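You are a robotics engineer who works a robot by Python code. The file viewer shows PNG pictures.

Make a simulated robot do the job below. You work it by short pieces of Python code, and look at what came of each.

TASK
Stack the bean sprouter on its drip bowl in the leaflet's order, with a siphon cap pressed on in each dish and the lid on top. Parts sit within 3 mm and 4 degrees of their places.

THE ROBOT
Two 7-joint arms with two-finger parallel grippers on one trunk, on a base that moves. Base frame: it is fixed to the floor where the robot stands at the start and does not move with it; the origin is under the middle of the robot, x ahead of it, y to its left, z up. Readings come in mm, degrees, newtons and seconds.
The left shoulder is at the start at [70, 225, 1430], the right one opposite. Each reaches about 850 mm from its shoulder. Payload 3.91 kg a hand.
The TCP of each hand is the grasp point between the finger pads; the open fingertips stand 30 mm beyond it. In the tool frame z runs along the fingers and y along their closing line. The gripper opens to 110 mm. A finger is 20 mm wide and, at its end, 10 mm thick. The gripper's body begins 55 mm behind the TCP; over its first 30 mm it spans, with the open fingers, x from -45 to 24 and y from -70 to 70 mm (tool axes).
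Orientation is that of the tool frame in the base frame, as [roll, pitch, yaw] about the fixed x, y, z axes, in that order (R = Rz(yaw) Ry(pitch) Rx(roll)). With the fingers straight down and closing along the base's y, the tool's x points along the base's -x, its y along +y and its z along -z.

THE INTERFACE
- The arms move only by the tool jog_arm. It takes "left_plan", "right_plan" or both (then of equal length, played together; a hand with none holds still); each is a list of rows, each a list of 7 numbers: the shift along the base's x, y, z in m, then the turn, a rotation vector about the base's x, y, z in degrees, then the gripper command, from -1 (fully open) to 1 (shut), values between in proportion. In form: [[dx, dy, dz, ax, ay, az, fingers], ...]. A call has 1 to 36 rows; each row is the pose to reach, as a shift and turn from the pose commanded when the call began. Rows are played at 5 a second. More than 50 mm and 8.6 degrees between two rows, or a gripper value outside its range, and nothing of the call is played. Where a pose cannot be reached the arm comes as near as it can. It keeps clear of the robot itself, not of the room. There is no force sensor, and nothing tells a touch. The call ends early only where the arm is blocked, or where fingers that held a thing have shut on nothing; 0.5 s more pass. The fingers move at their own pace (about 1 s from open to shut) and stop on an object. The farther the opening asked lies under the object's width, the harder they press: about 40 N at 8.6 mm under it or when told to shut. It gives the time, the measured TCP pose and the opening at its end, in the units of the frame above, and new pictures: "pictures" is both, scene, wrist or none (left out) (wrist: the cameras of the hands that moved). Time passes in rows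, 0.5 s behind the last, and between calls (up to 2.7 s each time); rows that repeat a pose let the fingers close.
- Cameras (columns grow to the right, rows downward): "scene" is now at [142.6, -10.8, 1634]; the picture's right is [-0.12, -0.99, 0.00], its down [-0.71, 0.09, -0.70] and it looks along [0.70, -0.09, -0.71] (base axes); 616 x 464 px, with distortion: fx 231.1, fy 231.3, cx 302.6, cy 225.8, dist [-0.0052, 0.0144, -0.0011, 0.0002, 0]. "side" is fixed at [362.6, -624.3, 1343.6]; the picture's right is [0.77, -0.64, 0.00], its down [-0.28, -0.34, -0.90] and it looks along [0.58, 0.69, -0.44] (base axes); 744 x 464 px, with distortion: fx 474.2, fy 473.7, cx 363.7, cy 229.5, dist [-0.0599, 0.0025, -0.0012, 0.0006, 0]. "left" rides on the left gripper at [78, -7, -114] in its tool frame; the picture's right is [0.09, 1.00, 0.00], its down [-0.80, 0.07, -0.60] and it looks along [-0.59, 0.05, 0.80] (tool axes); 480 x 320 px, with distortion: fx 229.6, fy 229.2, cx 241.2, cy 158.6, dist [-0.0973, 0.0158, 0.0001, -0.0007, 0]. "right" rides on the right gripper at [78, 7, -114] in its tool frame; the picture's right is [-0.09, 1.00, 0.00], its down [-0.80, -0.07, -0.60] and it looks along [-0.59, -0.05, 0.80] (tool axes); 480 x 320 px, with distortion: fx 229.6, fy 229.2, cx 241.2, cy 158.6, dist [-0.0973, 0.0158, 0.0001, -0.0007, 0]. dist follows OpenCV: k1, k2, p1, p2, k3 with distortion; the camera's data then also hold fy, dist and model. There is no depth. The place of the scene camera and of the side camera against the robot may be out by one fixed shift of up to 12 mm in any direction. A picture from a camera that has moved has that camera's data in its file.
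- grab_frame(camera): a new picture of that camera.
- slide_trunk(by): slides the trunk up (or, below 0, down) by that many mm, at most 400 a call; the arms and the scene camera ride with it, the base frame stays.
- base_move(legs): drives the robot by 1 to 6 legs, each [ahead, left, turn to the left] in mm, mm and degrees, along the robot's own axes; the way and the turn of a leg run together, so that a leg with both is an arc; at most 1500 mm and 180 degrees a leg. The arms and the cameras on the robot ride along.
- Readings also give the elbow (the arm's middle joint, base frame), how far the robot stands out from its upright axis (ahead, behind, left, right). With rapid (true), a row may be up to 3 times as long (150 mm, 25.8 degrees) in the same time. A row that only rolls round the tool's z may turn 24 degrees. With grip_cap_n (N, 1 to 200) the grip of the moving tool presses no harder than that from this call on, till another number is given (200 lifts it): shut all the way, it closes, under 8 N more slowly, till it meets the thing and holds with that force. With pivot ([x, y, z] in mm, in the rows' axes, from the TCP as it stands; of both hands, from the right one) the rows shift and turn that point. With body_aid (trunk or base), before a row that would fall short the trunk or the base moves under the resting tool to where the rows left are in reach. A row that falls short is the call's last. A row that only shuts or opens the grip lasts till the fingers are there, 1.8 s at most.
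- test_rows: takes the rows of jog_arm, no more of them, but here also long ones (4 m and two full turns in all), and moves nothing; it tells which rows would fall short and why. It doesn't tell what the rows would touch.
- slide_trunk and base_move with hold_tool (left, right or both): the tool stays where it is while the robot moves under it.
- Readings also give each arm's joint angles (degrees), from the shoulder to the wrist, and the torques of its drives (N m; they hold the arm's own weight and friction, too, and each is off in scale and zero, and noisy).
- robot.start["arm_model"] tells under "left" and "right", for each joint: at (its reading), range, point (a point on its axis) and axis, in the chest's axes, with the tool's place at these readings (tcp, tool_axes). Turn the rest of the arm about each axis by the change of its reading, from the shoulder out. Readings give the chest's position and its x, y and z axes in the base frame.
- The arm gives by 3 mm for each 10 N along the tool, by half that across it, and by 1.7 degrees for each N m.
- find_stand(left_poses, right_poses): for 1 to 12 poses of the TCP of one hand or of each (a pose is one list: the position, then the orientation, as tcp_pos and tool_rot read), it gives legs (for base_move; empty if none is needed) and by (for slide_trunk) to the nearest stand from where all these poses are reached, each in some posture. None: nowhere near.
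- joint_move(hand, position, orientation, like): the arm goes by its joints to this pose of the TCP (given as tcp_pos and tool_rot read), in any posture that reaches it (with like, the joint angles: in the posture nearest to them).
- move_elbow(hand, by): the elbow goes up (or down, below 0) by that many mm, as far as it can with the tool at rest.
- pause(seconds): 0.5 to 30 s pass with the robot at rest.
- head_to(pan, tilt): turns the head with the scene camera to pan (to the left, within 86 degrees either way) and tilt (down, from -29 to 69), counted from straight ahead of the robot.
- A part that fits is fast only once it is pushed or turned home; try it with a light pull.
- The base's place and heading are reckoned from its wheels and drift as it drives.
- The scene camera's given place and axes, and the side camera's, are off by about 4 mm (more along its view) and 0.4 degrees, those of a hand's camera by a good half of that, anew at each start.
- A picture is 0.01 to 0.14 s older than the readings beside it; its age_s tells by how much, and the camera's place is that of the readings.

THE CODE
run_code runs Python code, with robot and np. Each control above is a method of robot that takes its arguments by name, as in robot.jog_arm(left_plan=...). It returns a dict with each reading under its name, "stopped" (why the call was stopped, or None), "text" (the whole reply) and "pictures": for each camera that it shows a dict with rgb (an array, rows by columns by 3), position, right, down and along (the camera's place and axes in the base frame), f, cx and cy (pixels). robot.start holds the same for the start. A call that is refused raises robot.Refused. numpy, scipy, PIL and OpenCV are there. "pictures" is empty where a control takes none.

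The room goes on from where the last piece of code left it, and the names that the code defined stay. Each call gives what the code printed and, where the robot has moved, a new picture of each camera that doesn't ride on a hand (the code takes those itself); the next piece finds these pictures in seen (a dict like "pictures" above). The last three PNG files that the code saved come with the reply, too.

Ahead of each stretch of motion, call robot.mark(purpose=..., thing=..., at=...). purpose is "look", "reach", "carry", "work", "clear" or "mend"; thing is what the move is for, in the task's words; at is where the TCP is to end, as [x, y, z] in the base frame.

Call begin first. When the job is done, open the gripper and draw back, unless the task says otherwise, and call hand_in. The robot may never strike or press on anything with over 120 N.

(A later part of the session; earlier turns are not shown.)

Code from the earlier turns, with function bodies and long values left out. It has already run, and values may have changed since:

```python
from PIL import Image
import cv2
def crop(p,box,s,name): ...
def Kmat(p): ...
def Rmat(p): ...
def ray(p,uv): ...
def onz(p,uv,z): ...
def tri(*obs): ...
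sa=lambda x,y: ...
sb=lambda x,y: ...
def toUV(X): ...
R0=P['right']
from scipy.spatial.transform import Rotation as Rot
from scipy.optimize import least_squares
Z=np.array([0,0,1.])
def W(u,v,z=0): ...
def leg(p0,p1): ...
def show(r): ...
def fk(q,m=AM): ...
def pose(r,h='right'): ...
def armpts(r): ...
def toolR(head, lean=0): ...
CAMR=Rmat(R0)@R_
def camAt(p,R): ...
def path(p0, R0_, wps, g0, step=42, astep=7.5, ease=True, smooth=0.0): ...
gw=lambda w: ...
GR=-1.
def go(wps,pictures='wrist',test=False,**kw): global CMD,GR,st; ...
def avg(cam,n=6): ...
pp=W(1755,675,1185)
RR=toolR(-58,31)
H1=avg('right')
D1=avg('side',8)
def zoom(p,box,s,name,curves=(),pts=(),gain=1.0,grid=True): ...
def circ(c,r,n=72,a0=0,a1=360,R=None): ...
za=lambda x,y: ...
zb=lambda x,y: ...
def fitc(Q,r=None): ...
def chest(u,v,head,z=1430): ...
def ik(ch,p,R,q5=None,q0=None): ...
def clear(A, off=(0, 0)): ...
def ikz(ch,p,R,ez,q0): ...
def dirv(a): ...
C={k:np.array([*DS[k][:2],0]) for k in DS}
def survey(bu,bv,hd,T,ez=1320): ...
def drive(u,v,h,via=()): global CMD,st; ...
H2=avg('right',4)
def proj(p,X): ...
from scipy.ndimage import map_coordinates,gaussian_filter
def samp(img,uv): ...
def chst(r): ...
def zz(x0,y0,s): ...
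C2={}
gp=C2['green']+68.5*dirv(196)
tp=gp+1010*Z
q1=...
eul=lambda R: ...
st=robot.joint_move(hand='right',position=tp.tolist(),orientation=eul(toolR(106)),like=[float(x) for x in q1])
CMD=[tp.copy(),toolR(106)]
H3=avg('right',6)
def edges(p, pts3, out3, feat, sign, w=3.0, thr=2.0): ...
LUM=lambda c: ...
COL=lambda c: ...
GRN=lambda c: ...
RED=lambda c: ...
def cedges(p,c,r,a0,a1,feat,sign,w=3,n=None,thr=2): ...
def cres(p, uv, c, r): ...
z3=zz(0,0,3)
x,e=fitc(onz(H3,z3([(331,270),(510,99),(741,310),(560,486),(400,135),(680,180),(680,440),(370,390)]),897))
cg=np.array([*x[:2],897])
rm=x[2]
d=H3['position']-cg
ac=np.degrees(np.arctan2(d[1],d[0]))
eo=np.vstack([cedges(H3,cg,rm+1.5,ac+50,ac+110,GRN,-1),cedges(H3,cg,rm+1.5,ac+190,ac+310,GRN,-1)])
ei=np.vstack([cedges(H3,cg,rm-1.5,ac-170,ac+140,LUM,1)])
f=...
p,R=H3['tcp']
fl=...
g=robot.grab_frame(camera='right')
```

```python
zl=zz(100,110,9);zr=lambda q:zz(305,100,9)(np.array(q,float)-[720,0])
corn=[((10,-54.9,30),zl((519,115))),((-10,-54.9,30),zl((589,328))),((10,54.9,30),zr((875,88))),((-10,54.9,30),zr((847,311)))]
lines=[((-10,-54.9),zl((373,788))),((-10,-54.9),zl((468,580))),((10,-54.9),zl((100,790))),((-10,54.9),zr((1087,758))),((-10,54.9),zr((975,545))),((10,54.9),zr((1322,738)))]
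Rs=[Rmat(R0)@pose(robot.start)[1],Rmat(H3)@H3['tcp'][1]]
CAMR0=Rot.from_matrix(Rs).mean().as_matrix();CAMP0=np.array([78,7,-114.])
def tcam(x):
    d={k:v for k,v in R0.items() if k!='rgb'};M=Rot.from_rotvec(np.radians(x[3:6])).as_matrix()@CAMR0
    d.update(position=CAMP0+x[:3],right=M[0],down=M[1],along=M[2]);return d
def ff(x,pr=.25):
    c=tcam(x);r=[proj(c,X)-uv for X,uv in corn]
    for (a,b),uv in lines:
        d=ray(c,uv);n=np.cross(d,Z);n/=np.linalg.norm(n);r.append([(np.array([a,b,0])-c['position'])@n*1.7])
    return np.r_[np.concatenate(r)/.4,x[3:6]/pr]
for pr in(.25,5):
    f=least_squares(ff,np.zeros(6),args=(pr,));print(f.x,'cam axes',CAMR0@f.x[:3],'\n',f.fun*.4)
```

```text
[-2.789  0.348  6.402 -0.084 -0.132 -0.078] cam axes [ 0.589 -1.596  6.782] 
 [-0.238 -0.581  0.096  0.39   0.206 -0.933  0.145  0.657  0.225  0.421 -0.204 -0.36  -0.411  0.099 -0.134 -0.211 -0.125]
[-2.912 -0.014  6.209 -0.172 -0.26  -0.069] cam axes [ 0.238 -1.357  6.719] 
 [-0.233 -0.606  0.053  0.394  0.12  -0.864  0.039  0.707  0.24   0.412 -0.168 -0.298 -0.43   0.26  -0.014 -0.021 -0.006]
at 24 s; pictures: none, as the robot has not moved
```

```python
CAL=least_squares(ff,np.zeros(6),args=(.25,)).x;TC=tcam(CAL)
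def hand(n=6):
    h=avg('right',n);Rt=Rmat(h).T@CAMR0;Rt=Rot.from_matrix(Rt).as_matrix()
    return fixh(h,pose(st))
def fixh(h,tcp):
    h=dict(h);Rt=Rot.from_matrix(Rmat(h).T@CAMR0).as_matrix();pt=h['position']-Rt@CAMP0
    M=Rmat(TC)@Rt.T;h.update(position=pt+Rt@TC['position'],right=M[0],down=M[1],along=M[2],pt=pt,Rt=Rt,tcp=tcp,cmd=(CMD[0].copy(),CMD[1].copy()))
    print('tcp by cam - cmd',pt-CMD[0],'reading - cmd',tcp[0]-CMD[0],'rot',np.degrees(Rot.from_matrix(Rt@CMD[1].T).as_rotvec()),np.degrees(Rot.from_matrix(tcp[1]@CMD[1].T).as_rotvec()))
    return h
H3c=fixh(H3,H3['tcp']);E3=(eo,ei)
f=least_squares(lambda x:np.r_[cres(H3c,eo,np.r_[x[:2],906],x[2]),cres(H3c,ei,np.r_[x[:2],906],x[3])],[*cg[:2],70,67],loss='soft_l1',f_scale=.3);print(f.x)
cg=np.r_[f.x[:2],906];rm=f.x[2:].mean();s=onz(H3c,(210.2,117.5),883)-cg;print('spout',np.linalg.norm(s[:2]),np.degrees(np.arctan2(s[1],s[0])))
gp=cg+rm*dirv(196);gp[2]=953
go([(gp,toolR(106),gw(24))],step=20);show(st)
H4=hand();zoom(H4,(0,0,480,220),3,'a.png',[circ(cg,f.x[2]),circ(cg,f.x[3])])
```

```text
tcp by cam - cmd [-1.389  0.962  0.357] reading - cmd [-2.11  -0.393 -0.2  ] rot [-0.116  0.05   0.082] [-0.096 -0.028  0.1  ]
code18:31: RuntimeWarning: invalid value encountered in divide
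  a=proj(p,Y);t=proj(p,Y+.2*np.cross(d,Z))-a;n=np.c_[t[:,1],-t[:,0]];n/=np.linalg.norm(n,axis=1)[:,None]
[ 720.87  -174.408   69.827   65.924]
spout 36.177933021310835 150.49961851355758
stopped None
time_s 25.7
right_tcp_pos [654.0, -191.9, 954.4]
right_tool_rot [179.7, 0.2, -74.0]
right_gripper_width 23.9
right_joint angles [30.6, 70.7, -65.8, 111.1, -63.8, -27.2, 14.2]
right_joint torques [8.1, 8.02, 6.52, 3.8, -0.08, -0.16, 0.06]
right_elbow [469.9, -384.4, 1336.5]
robot x, y, heading [331.0, 115.2, 0.2]
chest position [332.9, 116.5, 1430.0]
tcp uv [452.932 509.308 954.4  ] base uv [341.751  77.708   0.   ]
tcp by cam - cmd [-2.558  2.693  0.874] reading - cmd [-1.623  1.218  1.4  ] rot [ 0.081  0.249 -0.024] [0.11  0.344 0.001]
at 26 s; pictures: scene, side, a.png
```

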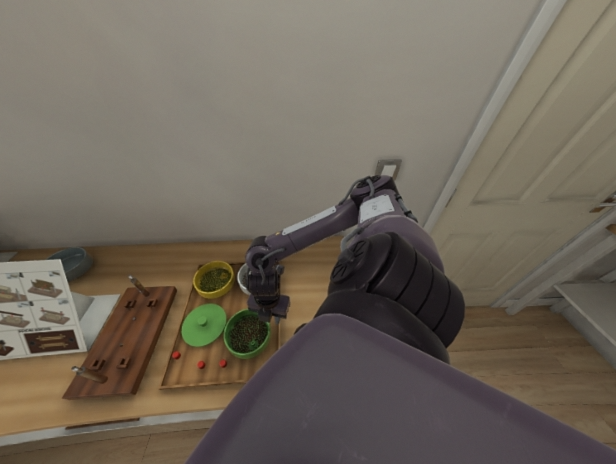

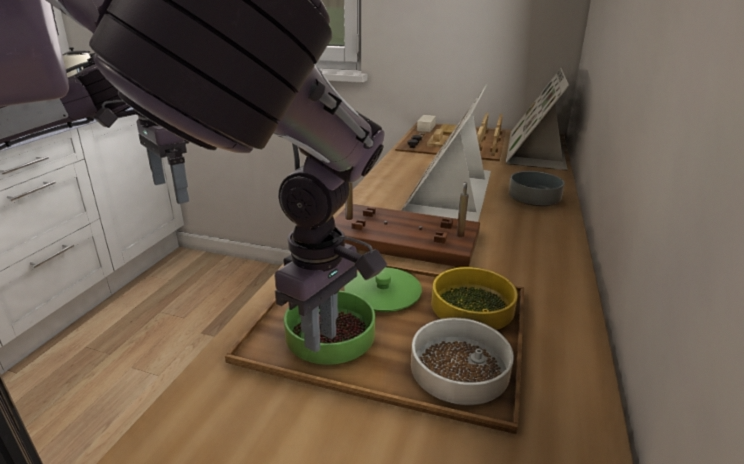

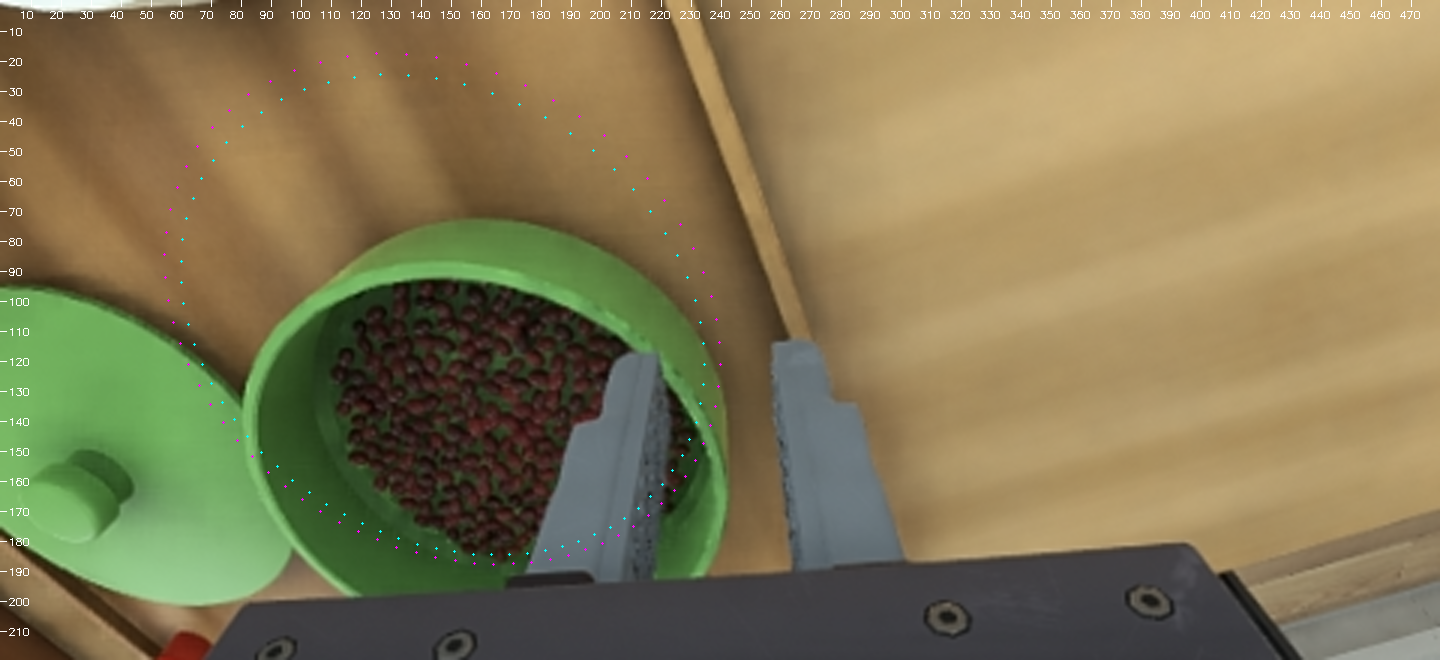

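```python
D2=avg('side',6);S3=avg('scene',4)
Image.fromarray(np.vstack([zoom(D1,(260,245,530,385),5,None),zoom(D2,(260,245,530,385),5,None)])).save('b.png')
x,e=fitc(onz(H4,z3([(250,420),(440,270),(600,312),(718,480),(300,322),(290,535),(705,560)]),906));print(toUV([*x[:2],0]),x,e)
def fitrim(p,c,ro=69.8,ri=66.0,feat=GRN,so=-1,mask=None,free='r',it=3,w=3,si=1):
    c=np.array(c,float)
    for k in range(it):
        d=p['position']-c;ac=np.degrees(np.arctan2(d[1],d[0]));ha=np.degrees(np.arccos(min(1,ro/np.linalg.norm(d[:2]))))
        eo=cedges(p,c,ro,ac+ha+8,ac+360-ha-8,feat,so,w);ei=cedges(p,c,ri,ac-100,ac+100,LUM,si,w)
        if mask is not None: eo=eo[mask(eo)];ei=ei[mask(ei)]
        if free=='r':
            f=least_squares(lambda x:np.r_[cres(p,eo,np.r_[x[:2],c[2]],x[2]),cres(p,ei,np.r_[x[:2],c[2]],x[3])],[*c[:2],ro,ri],loss='cauchy',f_scale=.3,x_scale=1e-2);c[:2]=f.x[:2];ro,ri=f.x[2:]
        elif free=='z':
            f=least_squares(lambda x:np.r_[cres(p,eo,c+x,ro),cres(p,ei,c+x,ri)],np.zeros(3),loss='cauchy',f_scale=.3);c=c+f.x
        else:
            f=least_squares(lambda x:np.r_[cres(p,eo,c+[*x,0],ro),cres(p,ei,c+[*x,0],ri)],np.zeros(2),loss='cauchy',f_scale=.3);c=c+[*f.x,0]
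        w=max(2,w-1)
    print('fit',c,'uv',toUV(c),round(ro,2),round(ri,2),'n',len(eo),len(ei),'mad',np.median(np.abs(f.fun)).round(2))
    return c,ro,ri,eo,ei
def fmask(width):
    m=np.zeros((320,480),np.uint8)
    for s in(-1,1):
        for z0,z1,t in((8,31,11),(-60,10,20)):
            q=proj(TC,[(a,s*(width/2+b),c) for a in(-11,11) for b in(-1,t) for c in(z0,z1)])
            cv2.fillConvexPoly(m,cv2.convexHull(q.astype(np.int32)),1)
    cv2.fillConvexPoly(m,np.array([(70,195),(410,177),(480,290),(480,320),(0,320)],np.int32),1)
    m=cv2.dilate(m,np.ones((5,5),np.uint8))
    return lambda uv:m[uv[:,1].round().astype(int).clip(0,319),uv[:,0].round().astype(int).clip(0,479)]==0
cg4,ro,ri,eo4,ei4=fitrim(H4,[*x[:2],906],mask=fmask(24))
_=fitrim(H3c,cg,mask=fmask(110))
zoom(H4,(60,50,300,210),6,'a.png',[circ(cg4,ro),circ(cg4,ri),circ(cg4-[0,0,36],ro)],pts=np.vstack([eo4,ei4])[::4])
```

```text
[532.14  488.549   0.   ] [ 710.172 -132.322   67.429] 0.9616605434538315
fit [ 710.356 -132.254  906.   ] uv [532.332 488.59  906.   ] 69.55 65.63 n 24 80 mad 0.11
fit [ 720.825 -174.419  906.   ] uv [518.866 529.894 906.   ] 69.81 65.91 n 96 100 mad 0.07
at 26 s; pictures: b.png, a.png
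```

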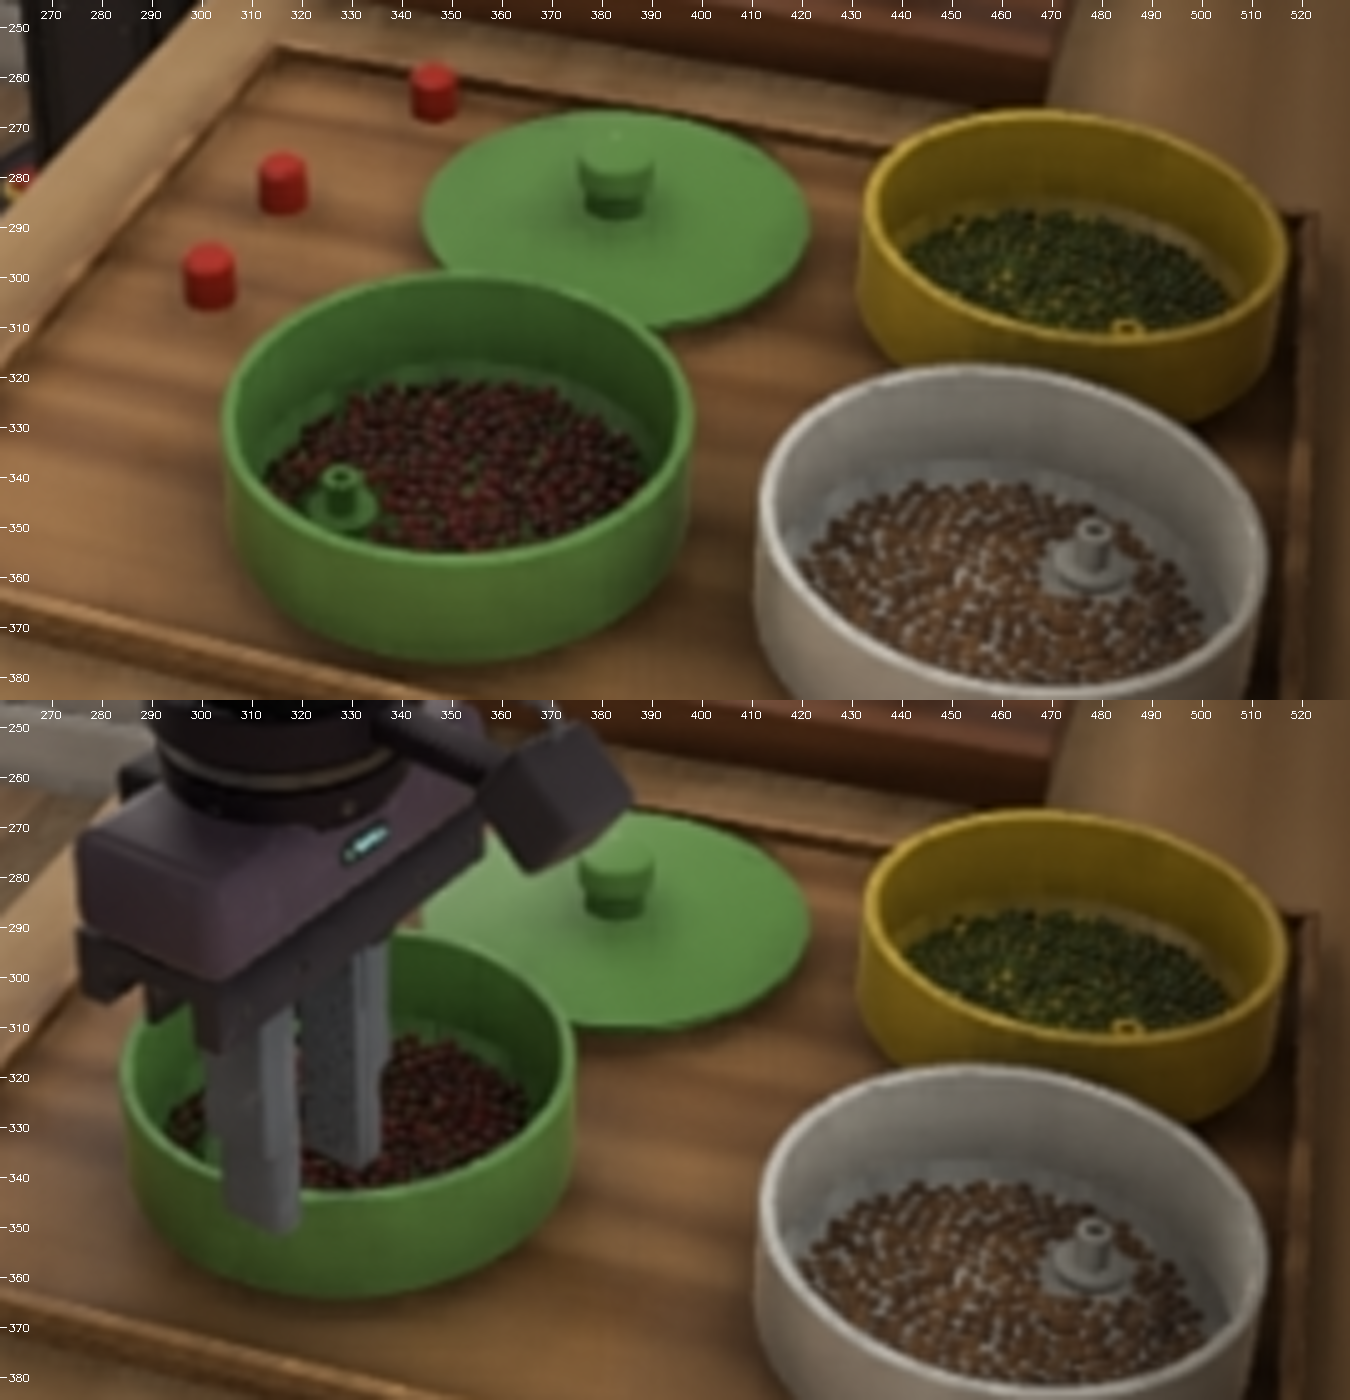

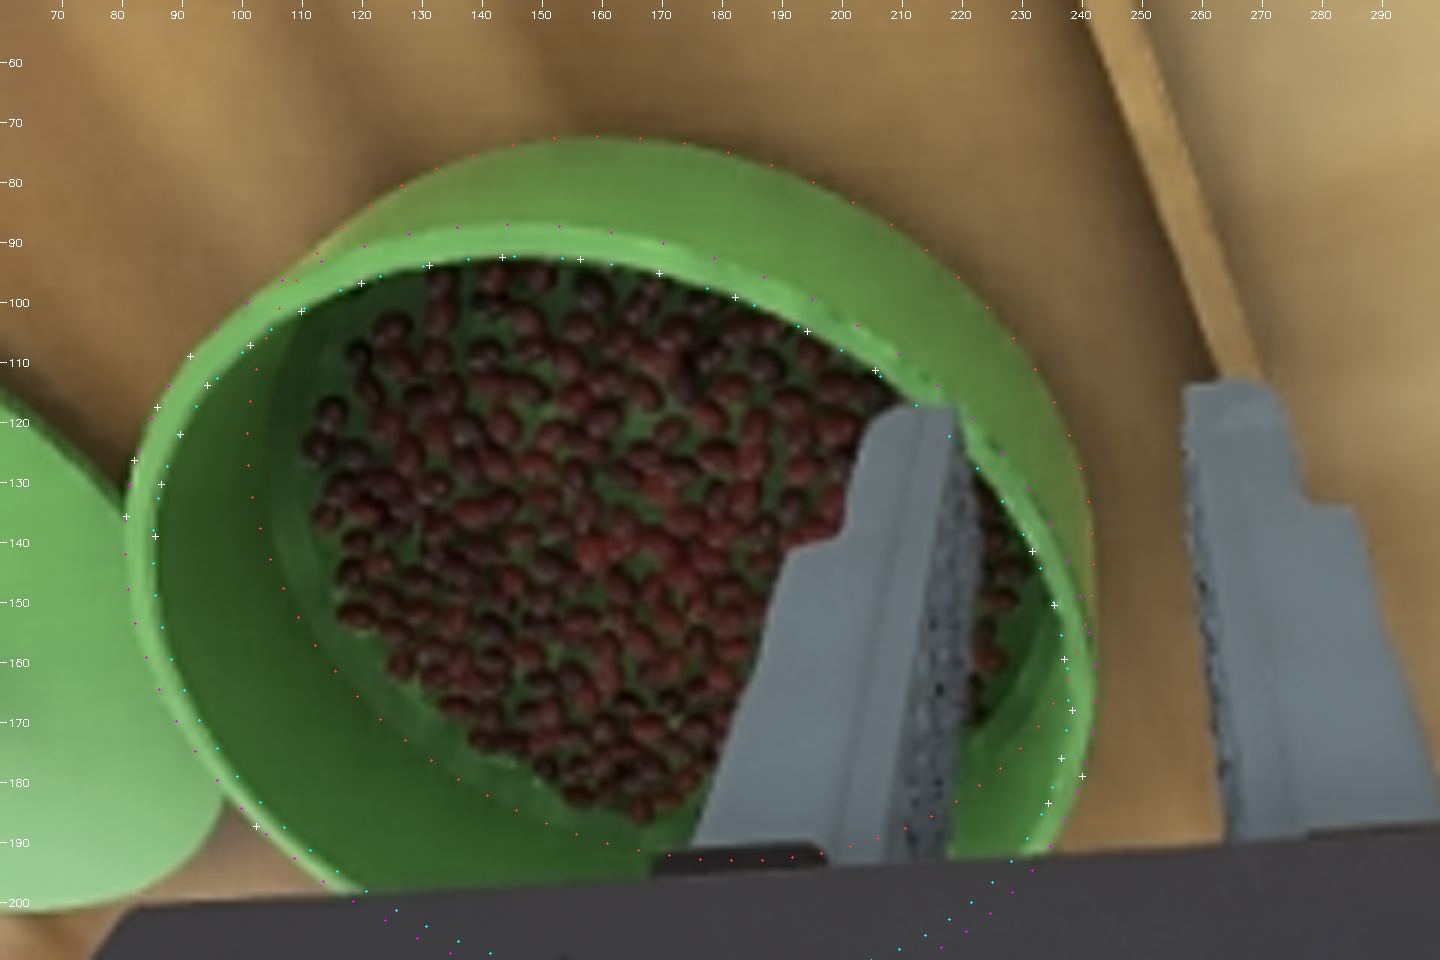

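```python
RO,RI=70.0,66.1
cg,*_=fitrim(H4,cg4,RO,RI,mask=fmask(24),free='z')
off=H4['pt']-CMD[0]
gp=cg+68.2*dirv(196)+8*Z
robot.mark(purpose='reach',thing='green dish',at=gp.tolist())
go([(gp-off+32*Z,toolR(106),gw(24)),(gp-off,toolR(106),gw(24))],step=18,smooth=.4);show(st)
H5=hand();c5,*_=fitrim(H5,cg,RO,RI,mask=fmask(24),free='z');print('in tool',H5['Rt'].T@(c5-H5['pt']))
zoom(H5,(0,0,480,220),3,'a.png',[circ(c5,RO),circ(c5,RI)])
```

```text
fit [ 710.653 -131.338  904.963] uv [533.069 487.969 904.963] 70.0 66.1 n 24 80 mad 0.1
stopped None
time_s 27.6
right_tcp_pos [648.5, -152.1, 913.3]
right_tool_rot [179.7, 0.1, -74.0]
right_gripper_width 23.9
right_joint angles [28.1, 62.3, -68.6, 106.5, -60.3, -33.3, 14.0]
right_joint torques [9.02, 6.7, 5.98, 3.95, 0.0, -0.01, -0.03]
right_elbow [484.5, -360.7, 1296.8]
robot x, y, heading [331.0, 115.2, 0.2]
chest position [333.0, 116.7, 1429.1]
tcp uv [469.358 472.641 913.3  ] base uv [341.751  77.708   0.   ]
tcp by cam - cmd [0.247 2.076 2.561] reading - cmd [0.847 0.729 1.211] rot [ 0.059  0.269 -0.078] [0.013 0.316 0.   ]
fit [ 712.403 -131.542  907.077] uv [534.446 489.07  907.077] 70.0 66.1 n 32 85 mad 0.14
in tool [ -0.764 -67.331   7.29 ]
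at 28 s; pictures: scene, side, a.png
```

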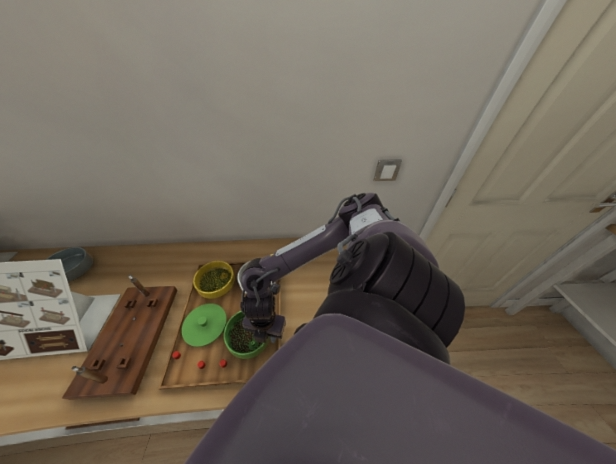

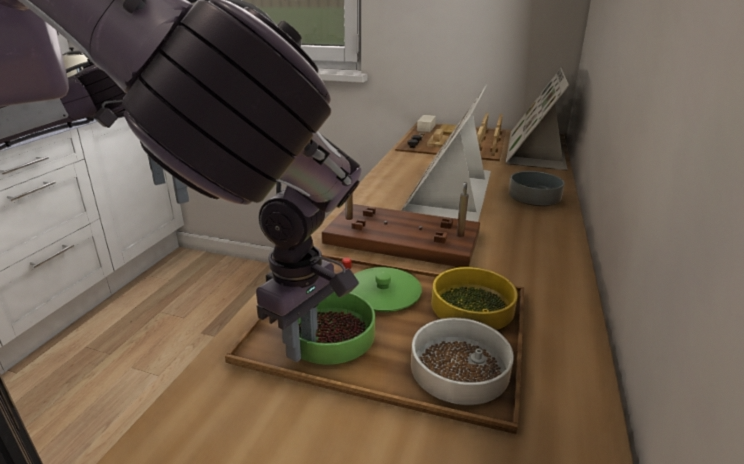

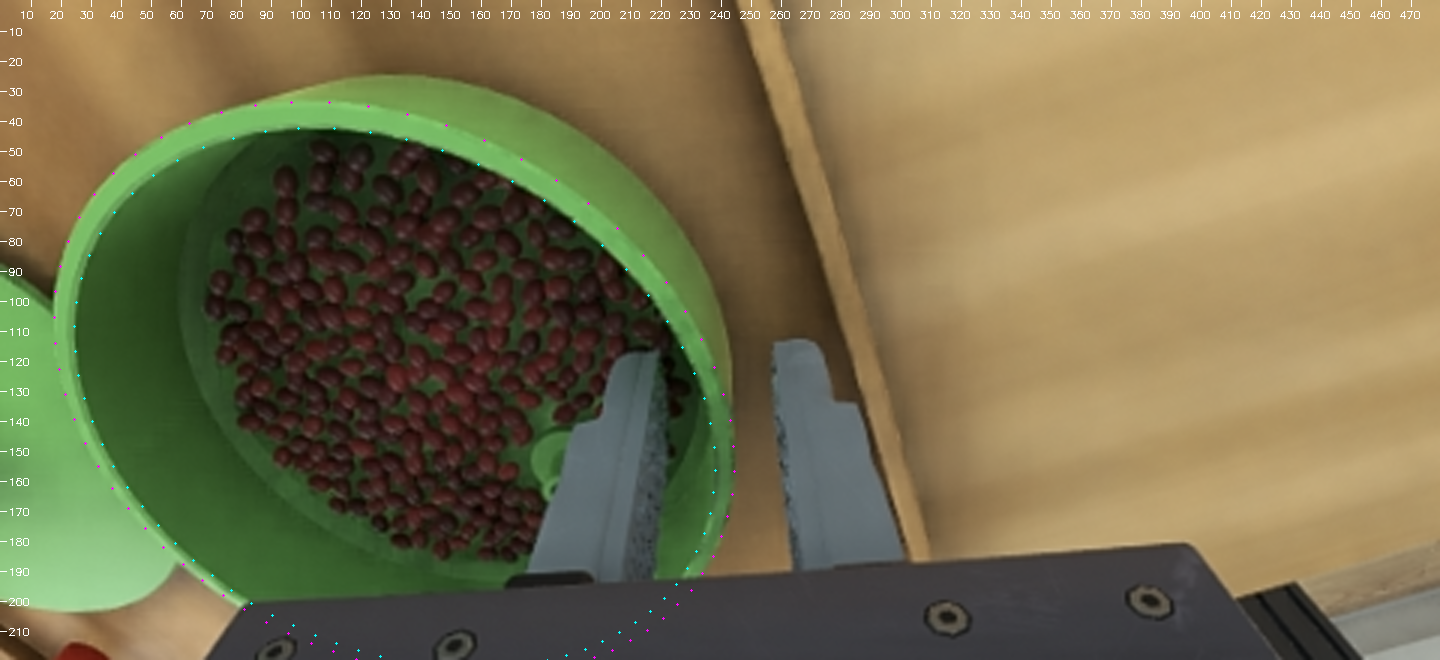

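```python
def clear(A,off=(0,0)):
    seg=np.vstack([np.linspace(A[3],A[4],30),np.linspace(A[4],A[5],8),np.linspace(A[5],A[7],10)])
    e=np.c_[np.clip(seg[:,0],1018+off[0],1445+off[0]),np.full(len(seg),625+off[1]),np.full(len(seg),1130)]
    return np.linalg.norm(seg-e,axis=1).min()
def grip(g,**kw):
    global st,GR
    st=robot.jog_arm(right_plan=[[0,0,0,0,0,0,g]],**kw);GR=g;print('width',st['right_gripper_width'],st['stopped'])
def fittilt(p,c,feat=GRN,so=-1,mask=None,si=1):
    c,_,_,eo,ei=fitrim(p,c,RO,RI,feat=feat,so=so,mask=mask,free='z',si=si)
    def rr(x):
        Rr=Rot.from_rotvec(np.radians([x[3],x[4],0])).as_matrix();q=dict(p);M=Rmat(p)@Rr
        q.update(position=Rr.T@(p['position']-c)+c,right=M[0],down=M[1],along=M[2])
        return np.r_[cres(q,eo,c+x[:3],RO),cres(q,ei,c+x[:3],RI)]
    f=least_squares(rr,np.zeros(5),loss='cauchy',f_scale=.3);print('  with tilt',f.x,'mad',np.median(np.abs(f.fun)).round(2),'in tool',p['Rt'].T@(c-p['pt']))
    return c
fittilt(H5,c5,mask=fmask(24))
grip(1.)
robot.mark(purpose='carry',thing='green dish',at=W(1220,760,948).tolist())
go([(CMD[0]+[0,0,72],toolR(106),1.),(W(370,765,987),toolR(85),1.)],step=34,smooth=1);show(st)
H6=hand();c6=fittilt(H6,H6['pt']+H6['Rt']@[-.7,-68,7.3],mask=fmask(3))
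zoom(H6,(0,0,480,220),3,'a.png',[circ(c6,RO),circ(c6,RI)])
```

```text
fit [ 712.403 -131.542  907.077] uv [534.446 489.07  907.077] 70.0 66.1 n 32 85 mad 0.14
  with tilt [ 0.029  0.035 -0.026  0.116 -0.109] mad 0.13 in tool [ -0.764 -67.331   7.29 ]
width 4.3 None
stopped None
time_s 31.5
right_tcp_pos [720.5, -452.4, 985.3]
right_tool_rot [179.7, 0.0, -95.0]
right_gripper_width 4.1
right_joint angles [35.4, 76.7, -56.9, 70.3, -67.0, -3.4, -5.3]
right_joint torques [10.41, 12.81, 7.82, 0.89, 0.01, -0.14, 0.02]
right_elbow [464.6, -393.8, 1369.7]
robot x, y, heading [331.0, 115.2, 0.2]
chest position [333.8, 113.6, 1429.6]
tcp uv [371.283 765.464 985.3  ] base uv [341.751  77.708   0.   ]
tcp by cam - cmd [-0.647 -0.001  0.139] reading - cmd [ 1.334  0.287 -1.7  ] rot [ 0.068  0.221 -0.065] [ 0.026  0.299 -0.   ]
fit [ 786.426 -457.584  978.865] uv [424.445 804.795 978.865] 70.0 66.1 n 51 62 mad 0.1
  with tilt [-0.177 -0.037  0.482  0.223  0.247] mad 0.07 in tool [ -1.111 -68.106   8.006]
at 32 s; pictures: scene, side, a.png
```

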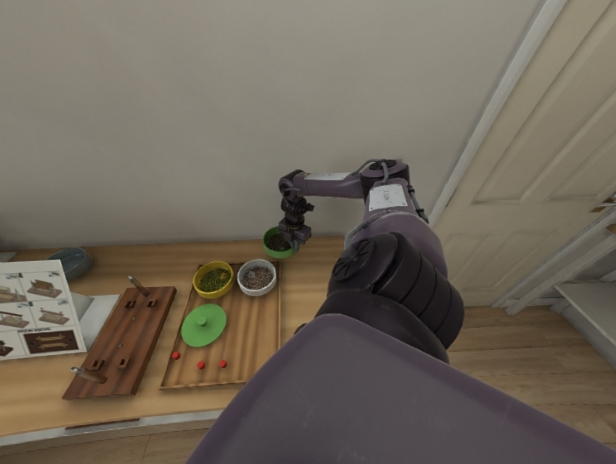

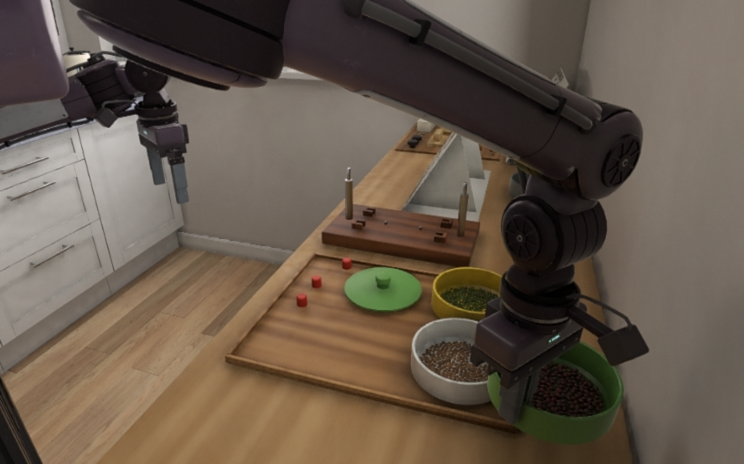

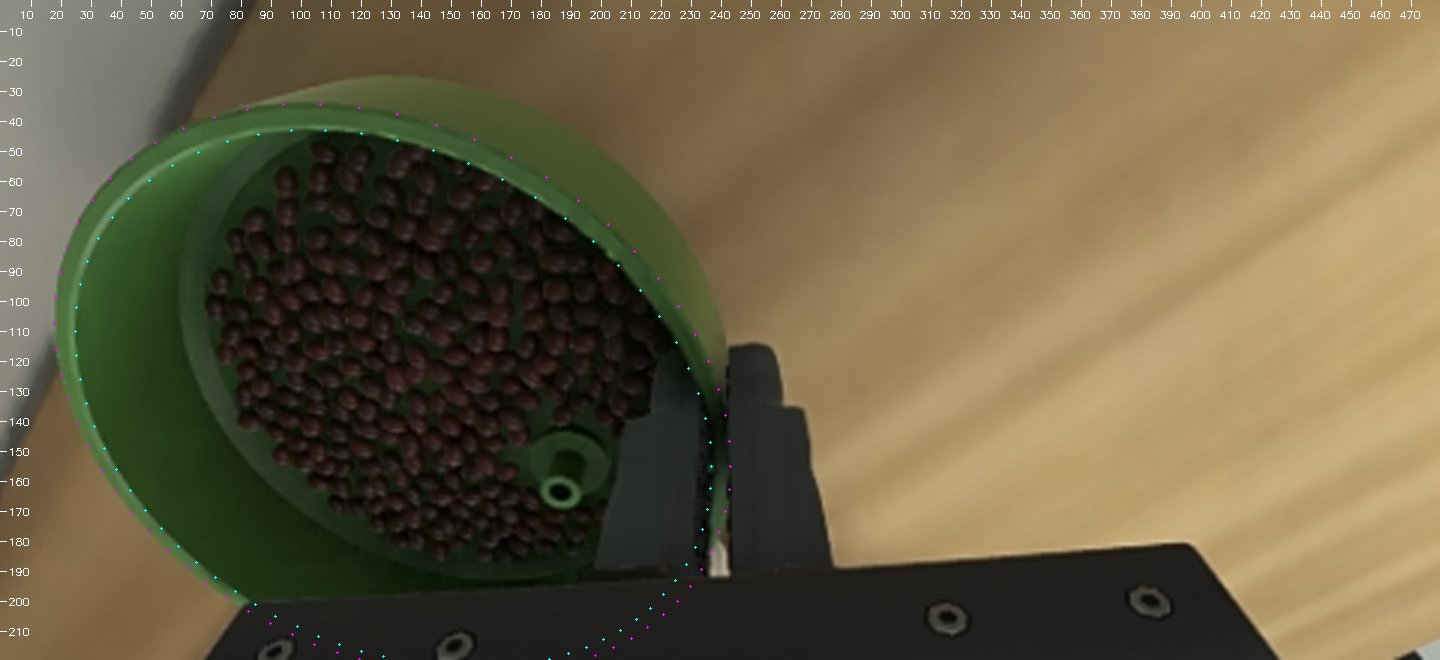

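```python
print('table back edge',toUV(onz(H6,z3((255,5)),858)),toUV(onz(H6,z3((3,478)),858)))
s=onz(H6,z3((561,491)),c6[2]-23)-c6;print('spout',np.linalg.norm(s[:2]),np.degrees(np.arctan2(s[1],s[0])))
def drive(u,v,h=None):
    global st,CMD
    b=st['robot x, y, heading'];c0,R0c=chst(st)
    st=robot.base_move(legs=[leg(b,[*W(u,v)[:2],b[2] if h is None else h])])
    c1,R1c=chst(st);M=R1c@R0c.T;Rz=Rot.from_euler('z',np.arctan2(M[1,0],M[0,0])).as_matrix()
    CMD=[Rz@(CMD[0]-[*c0[:2],0])+[*c1[:2],0],Rz@CMD[1]]
    show(st);print('cmd-meas',CMD[0]-pose(st)[0])
drive(1110,60)
A=armpts(st);print('clear',clear(A))
H7=hand();c7=fittilt(H7,H7['pt']+H7['Rt']@[-1.1,-68.1,8],mask=fmask(3))
zoom(H7,(0,0,480,220),3,'a.png',[circ(c7,RO),circ(W(1274,801,905),RO)],gain=1.3)
```

```text
table back edge [420.253 915.448 858.   ] [685.739 918.135 858.   ]
spout 36.381449377473594 128.52200233727476
stopped None
time_s 35.9
right_tcp_pos [1335.8, -20.1, 984.2]
right_tool_rot [179.9, 0.0, -94.7]
right_gripper_width 4.1
right_joint angles [35.2, 76.9, -56.9, 70.5, -66.8, -3.4, -5.3]
right_joint torques [10.73, 12.09, 7.81, 0.53, -0.08, -0.14, 0.04]
right_elbow [1081.0, 38.4, 1366.7]
robot x, y, heading [943.1, 550.7, 0.7]
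chest position [948.4, 544.9, 1429.1]
tcp uv [1122.171  724.912  984.2  ] base uv [1091.621   32.747    0.   ]
cmd-meas [0.564 0.49  2.8  ]
clear 100.4160523356828
tcp by cam - cmd [-0.285 -0.66   0.745] reading - cmd [-0.564 -0.49  -2.8  ] rot [0.079 0.272 0.073] [0.008 0.1   0.037]
fit [1403.962  -24.769  979.355] uv [1177.502  764.992  979.355] 70.0 66.1 n 51 61 mad 0.08
  with tilt [-0.268 -0.03   0.543  0.114  0.265] mad 0.07 in tool [ -1.028 -68.064   8.061]
at 36 s; pictures: scene, side, a.png
```

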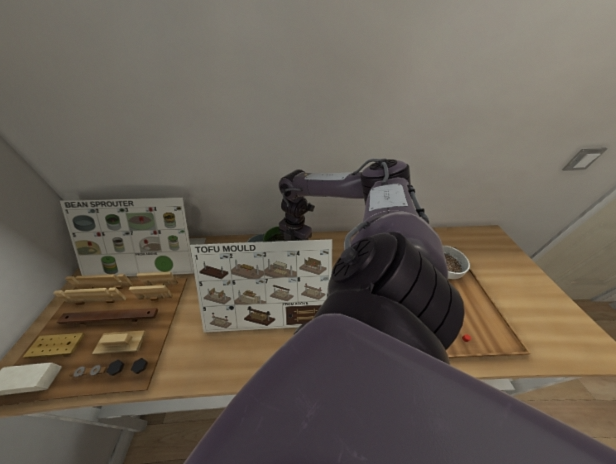

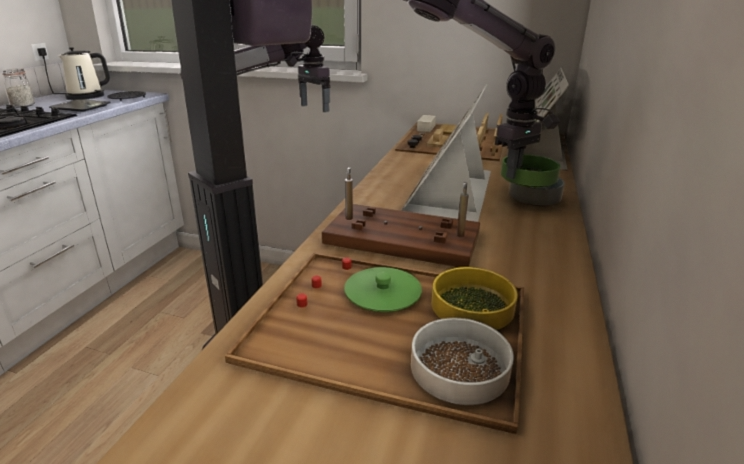

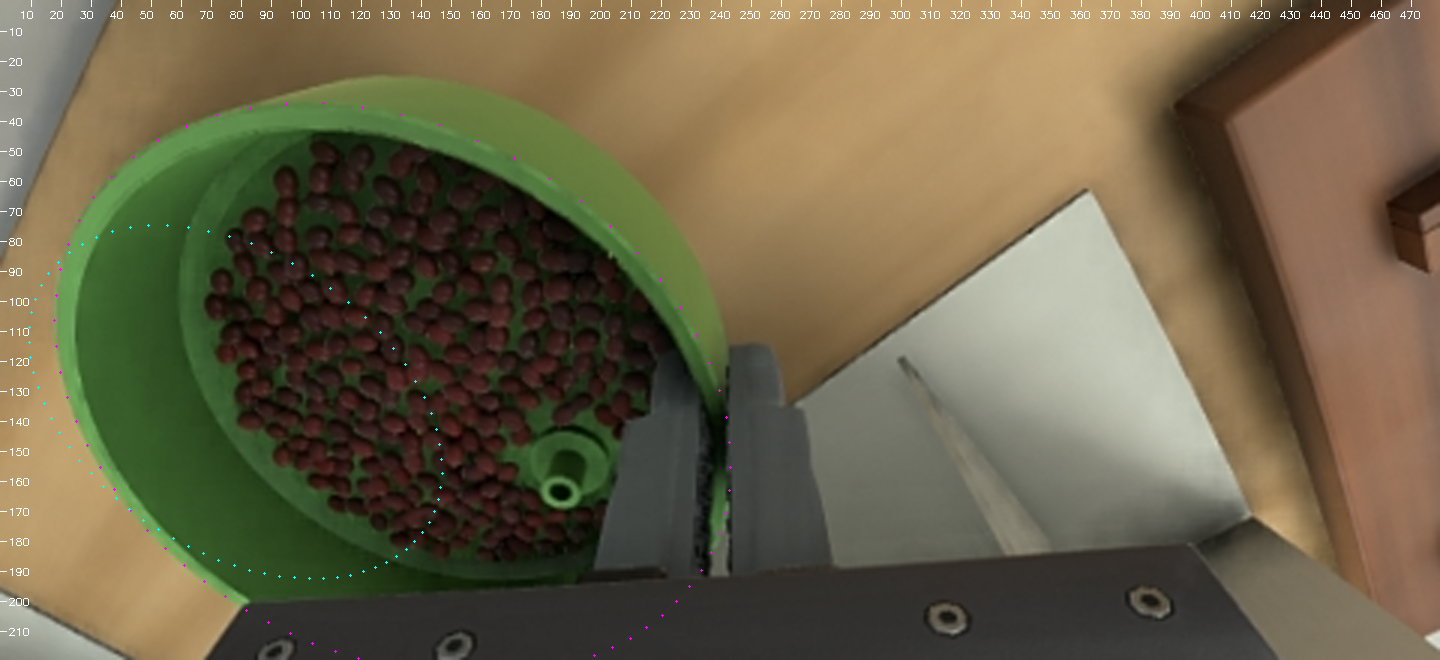

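```python
D3=avg('side',8)
print('table back edge',toUV(onz(H7,z3((110,3)),858)),toUV(onz(H7,z3((2,262)),858)),'leaflet foot corner',toUV(onz(H7,z3((1087,190)),860)))
for k,ft,so in(('green',GRN,-1),('yellow',COL,0),('white',COL,0)):
    fitrim(D1,C[k]+897*Z,RO,RI,feat=ft,so=so,free='z',w=2)
cb,_,_,eob,eib=fitrim(D1,C['bowl']+897*Z,RO,RI,feat=COL,so=0,free='z',w=2)
cd=c7-[0,0,7]
Image.fromarray(np.hstack([zoom(D3,(490,135,575,215),9,None,[circ(cd,68),circ(cd-36*Z,70),circ(cb,68)],gain=1.6),zoom(D1,(490,135,575,215),9,None,[circ(cb,RO),circ(cb,RI),circ(np.r_[cb[:2],851],RO)],gain=1.6)])).save('a.png')
for tp in (W(1220,760,975),W(1220,760,946)):
  for ez in(1280,1320,1360):
    q,e,A=ikz(chst(st),tp,toolR(86),ez,st['right_joint angles']);print(q.round(0),round(e,2),A[3],clear(A))
```

```text
table back edge [1206.44   909.452  858.   ] [1322.602  907.838  858.   ] leaflet foot corner [1014.763  658.759  860.   ]
fit [ 713.302 -176.139  903.398] uv [511.575 527.367 903.398] 70.0 66.1 n 58 100 mad 0.08
fit [ 938.539 -228.379  900.606] uv [674.904 691.026 900.606] 70.0 66.1 n 76 100 mad 0.2
fit [ 800.347 -315.182  903.103] uv [511.711 691.409 903.103] 70.0 66.1 n 89 100 mad 0.12
fit [1542.447   24.185  881.581] uv [1320.885  796.863  881.581] 70.0 66.1 n 84 99 mad 0.19
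[ 39.  47. -16.  36. -77. -43. -33.] 0.0 [1047.315  528.148 1278.768] 122.63020792561456
[ 52.  54. -55.  39. -74. -15. -19.] 0.0 [1046.186  547.304 1318.41 ] 135.2486008114918
[ 68.  56. -95.  45. -65.   7.  -4.] 0.0 [1052.482  559.501 1358.066] 135.23500314096316
[ 41.  46. -23.  30. -71. -38. -37.] 0.0 [1057.868  527.353 1278.75 ] 109.49118650197259
[ 56.  51. -70.  34. -68.  -5. -17.] 0.0 [1065.048  545.756 1318.318] 133.91343578215523
[  71.   52. -113.   43.  -55.   18.    3.] 0.0 [1073.406  557.335 1357.945] 132.1039947793593
at 36 s; pictures: a.png
```

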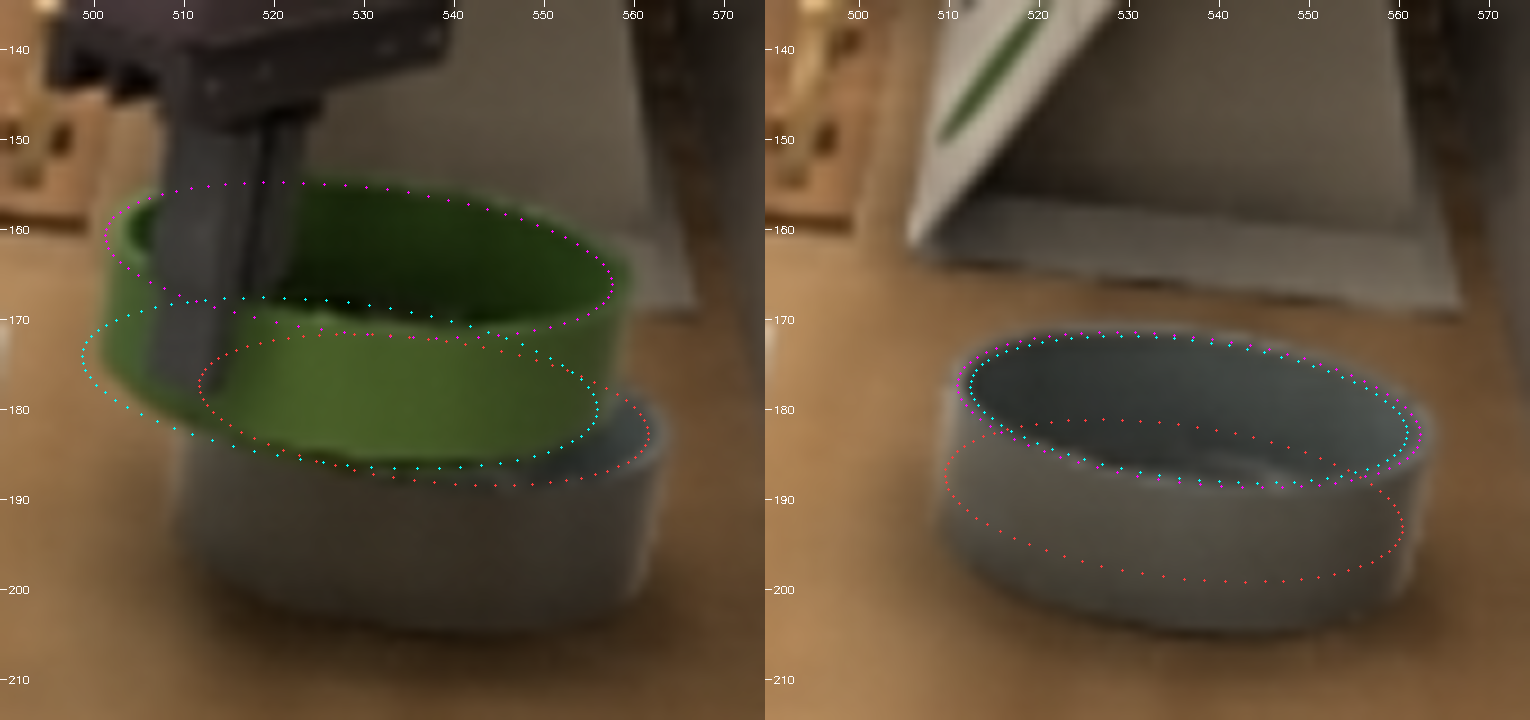

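```python
d=W(1281,791,980)-c7
go([(CMD[0]+d,toolR(86),1.)],step=30);show(st);print('clear',clear(armpts(st)))
H8=hand(8);c8=fittilt(H8,H8['pt']+H8['Rt']@[-1.1,-68.1,8],mask=fmask(3))
zoom(H8,(0,0,300,160),5,'a.png',[circ(c8-36*Z,RO),circ(W(1270,792,905),RO)],gain=1.3)
D4=avg('side',8);zoom(D4,(490,125,585,215),9,'b.png',gain=1.6)
```

```text
stopped None
time_s 37.5
right_tcp_pos [1439.5, 14.5, 987.7]
right_tool_rot [179.7, -0.4, -94.2]
right_gripper_width 4.1
right_joint angles [52.4, 56.9, -58.7, 46.5, -75.1, -13.3, -12.8]
right_joint torques [14.6, 8.71, 6.47, 2.05, 0.08, -0.02, 0.06]
right_elbow [1169.7, 83.5, 1329.9]
robot x, y, heading [943.2, 550.7, 0.7]
chest position [951.2, 546.3, 1430.3]
tcp uv [1228.449  750.522  987.7  ] base uv [1091.706   32.8      0.   ]
clear 125.68176117282655
tcp by cam - cmd [0.856 0.977 1.401] reading - cmd [1.582 1.321 0.055] rot [-0.311  0.166 -0.21 ] [-0.378  0.328 -0.201]
fit [1506.866   10.152  980.925] uv [1283.274  789.907  980.925] 70.0 66.1 n 51 61 mad 0.1
  with tilt [-0.483  0.017  0.548 -0.244  0.201] mad 0.07 in tool [ -1.051 -68.222   7.944]
at 38 s; pictures: scene, side, a.png, b.png
```

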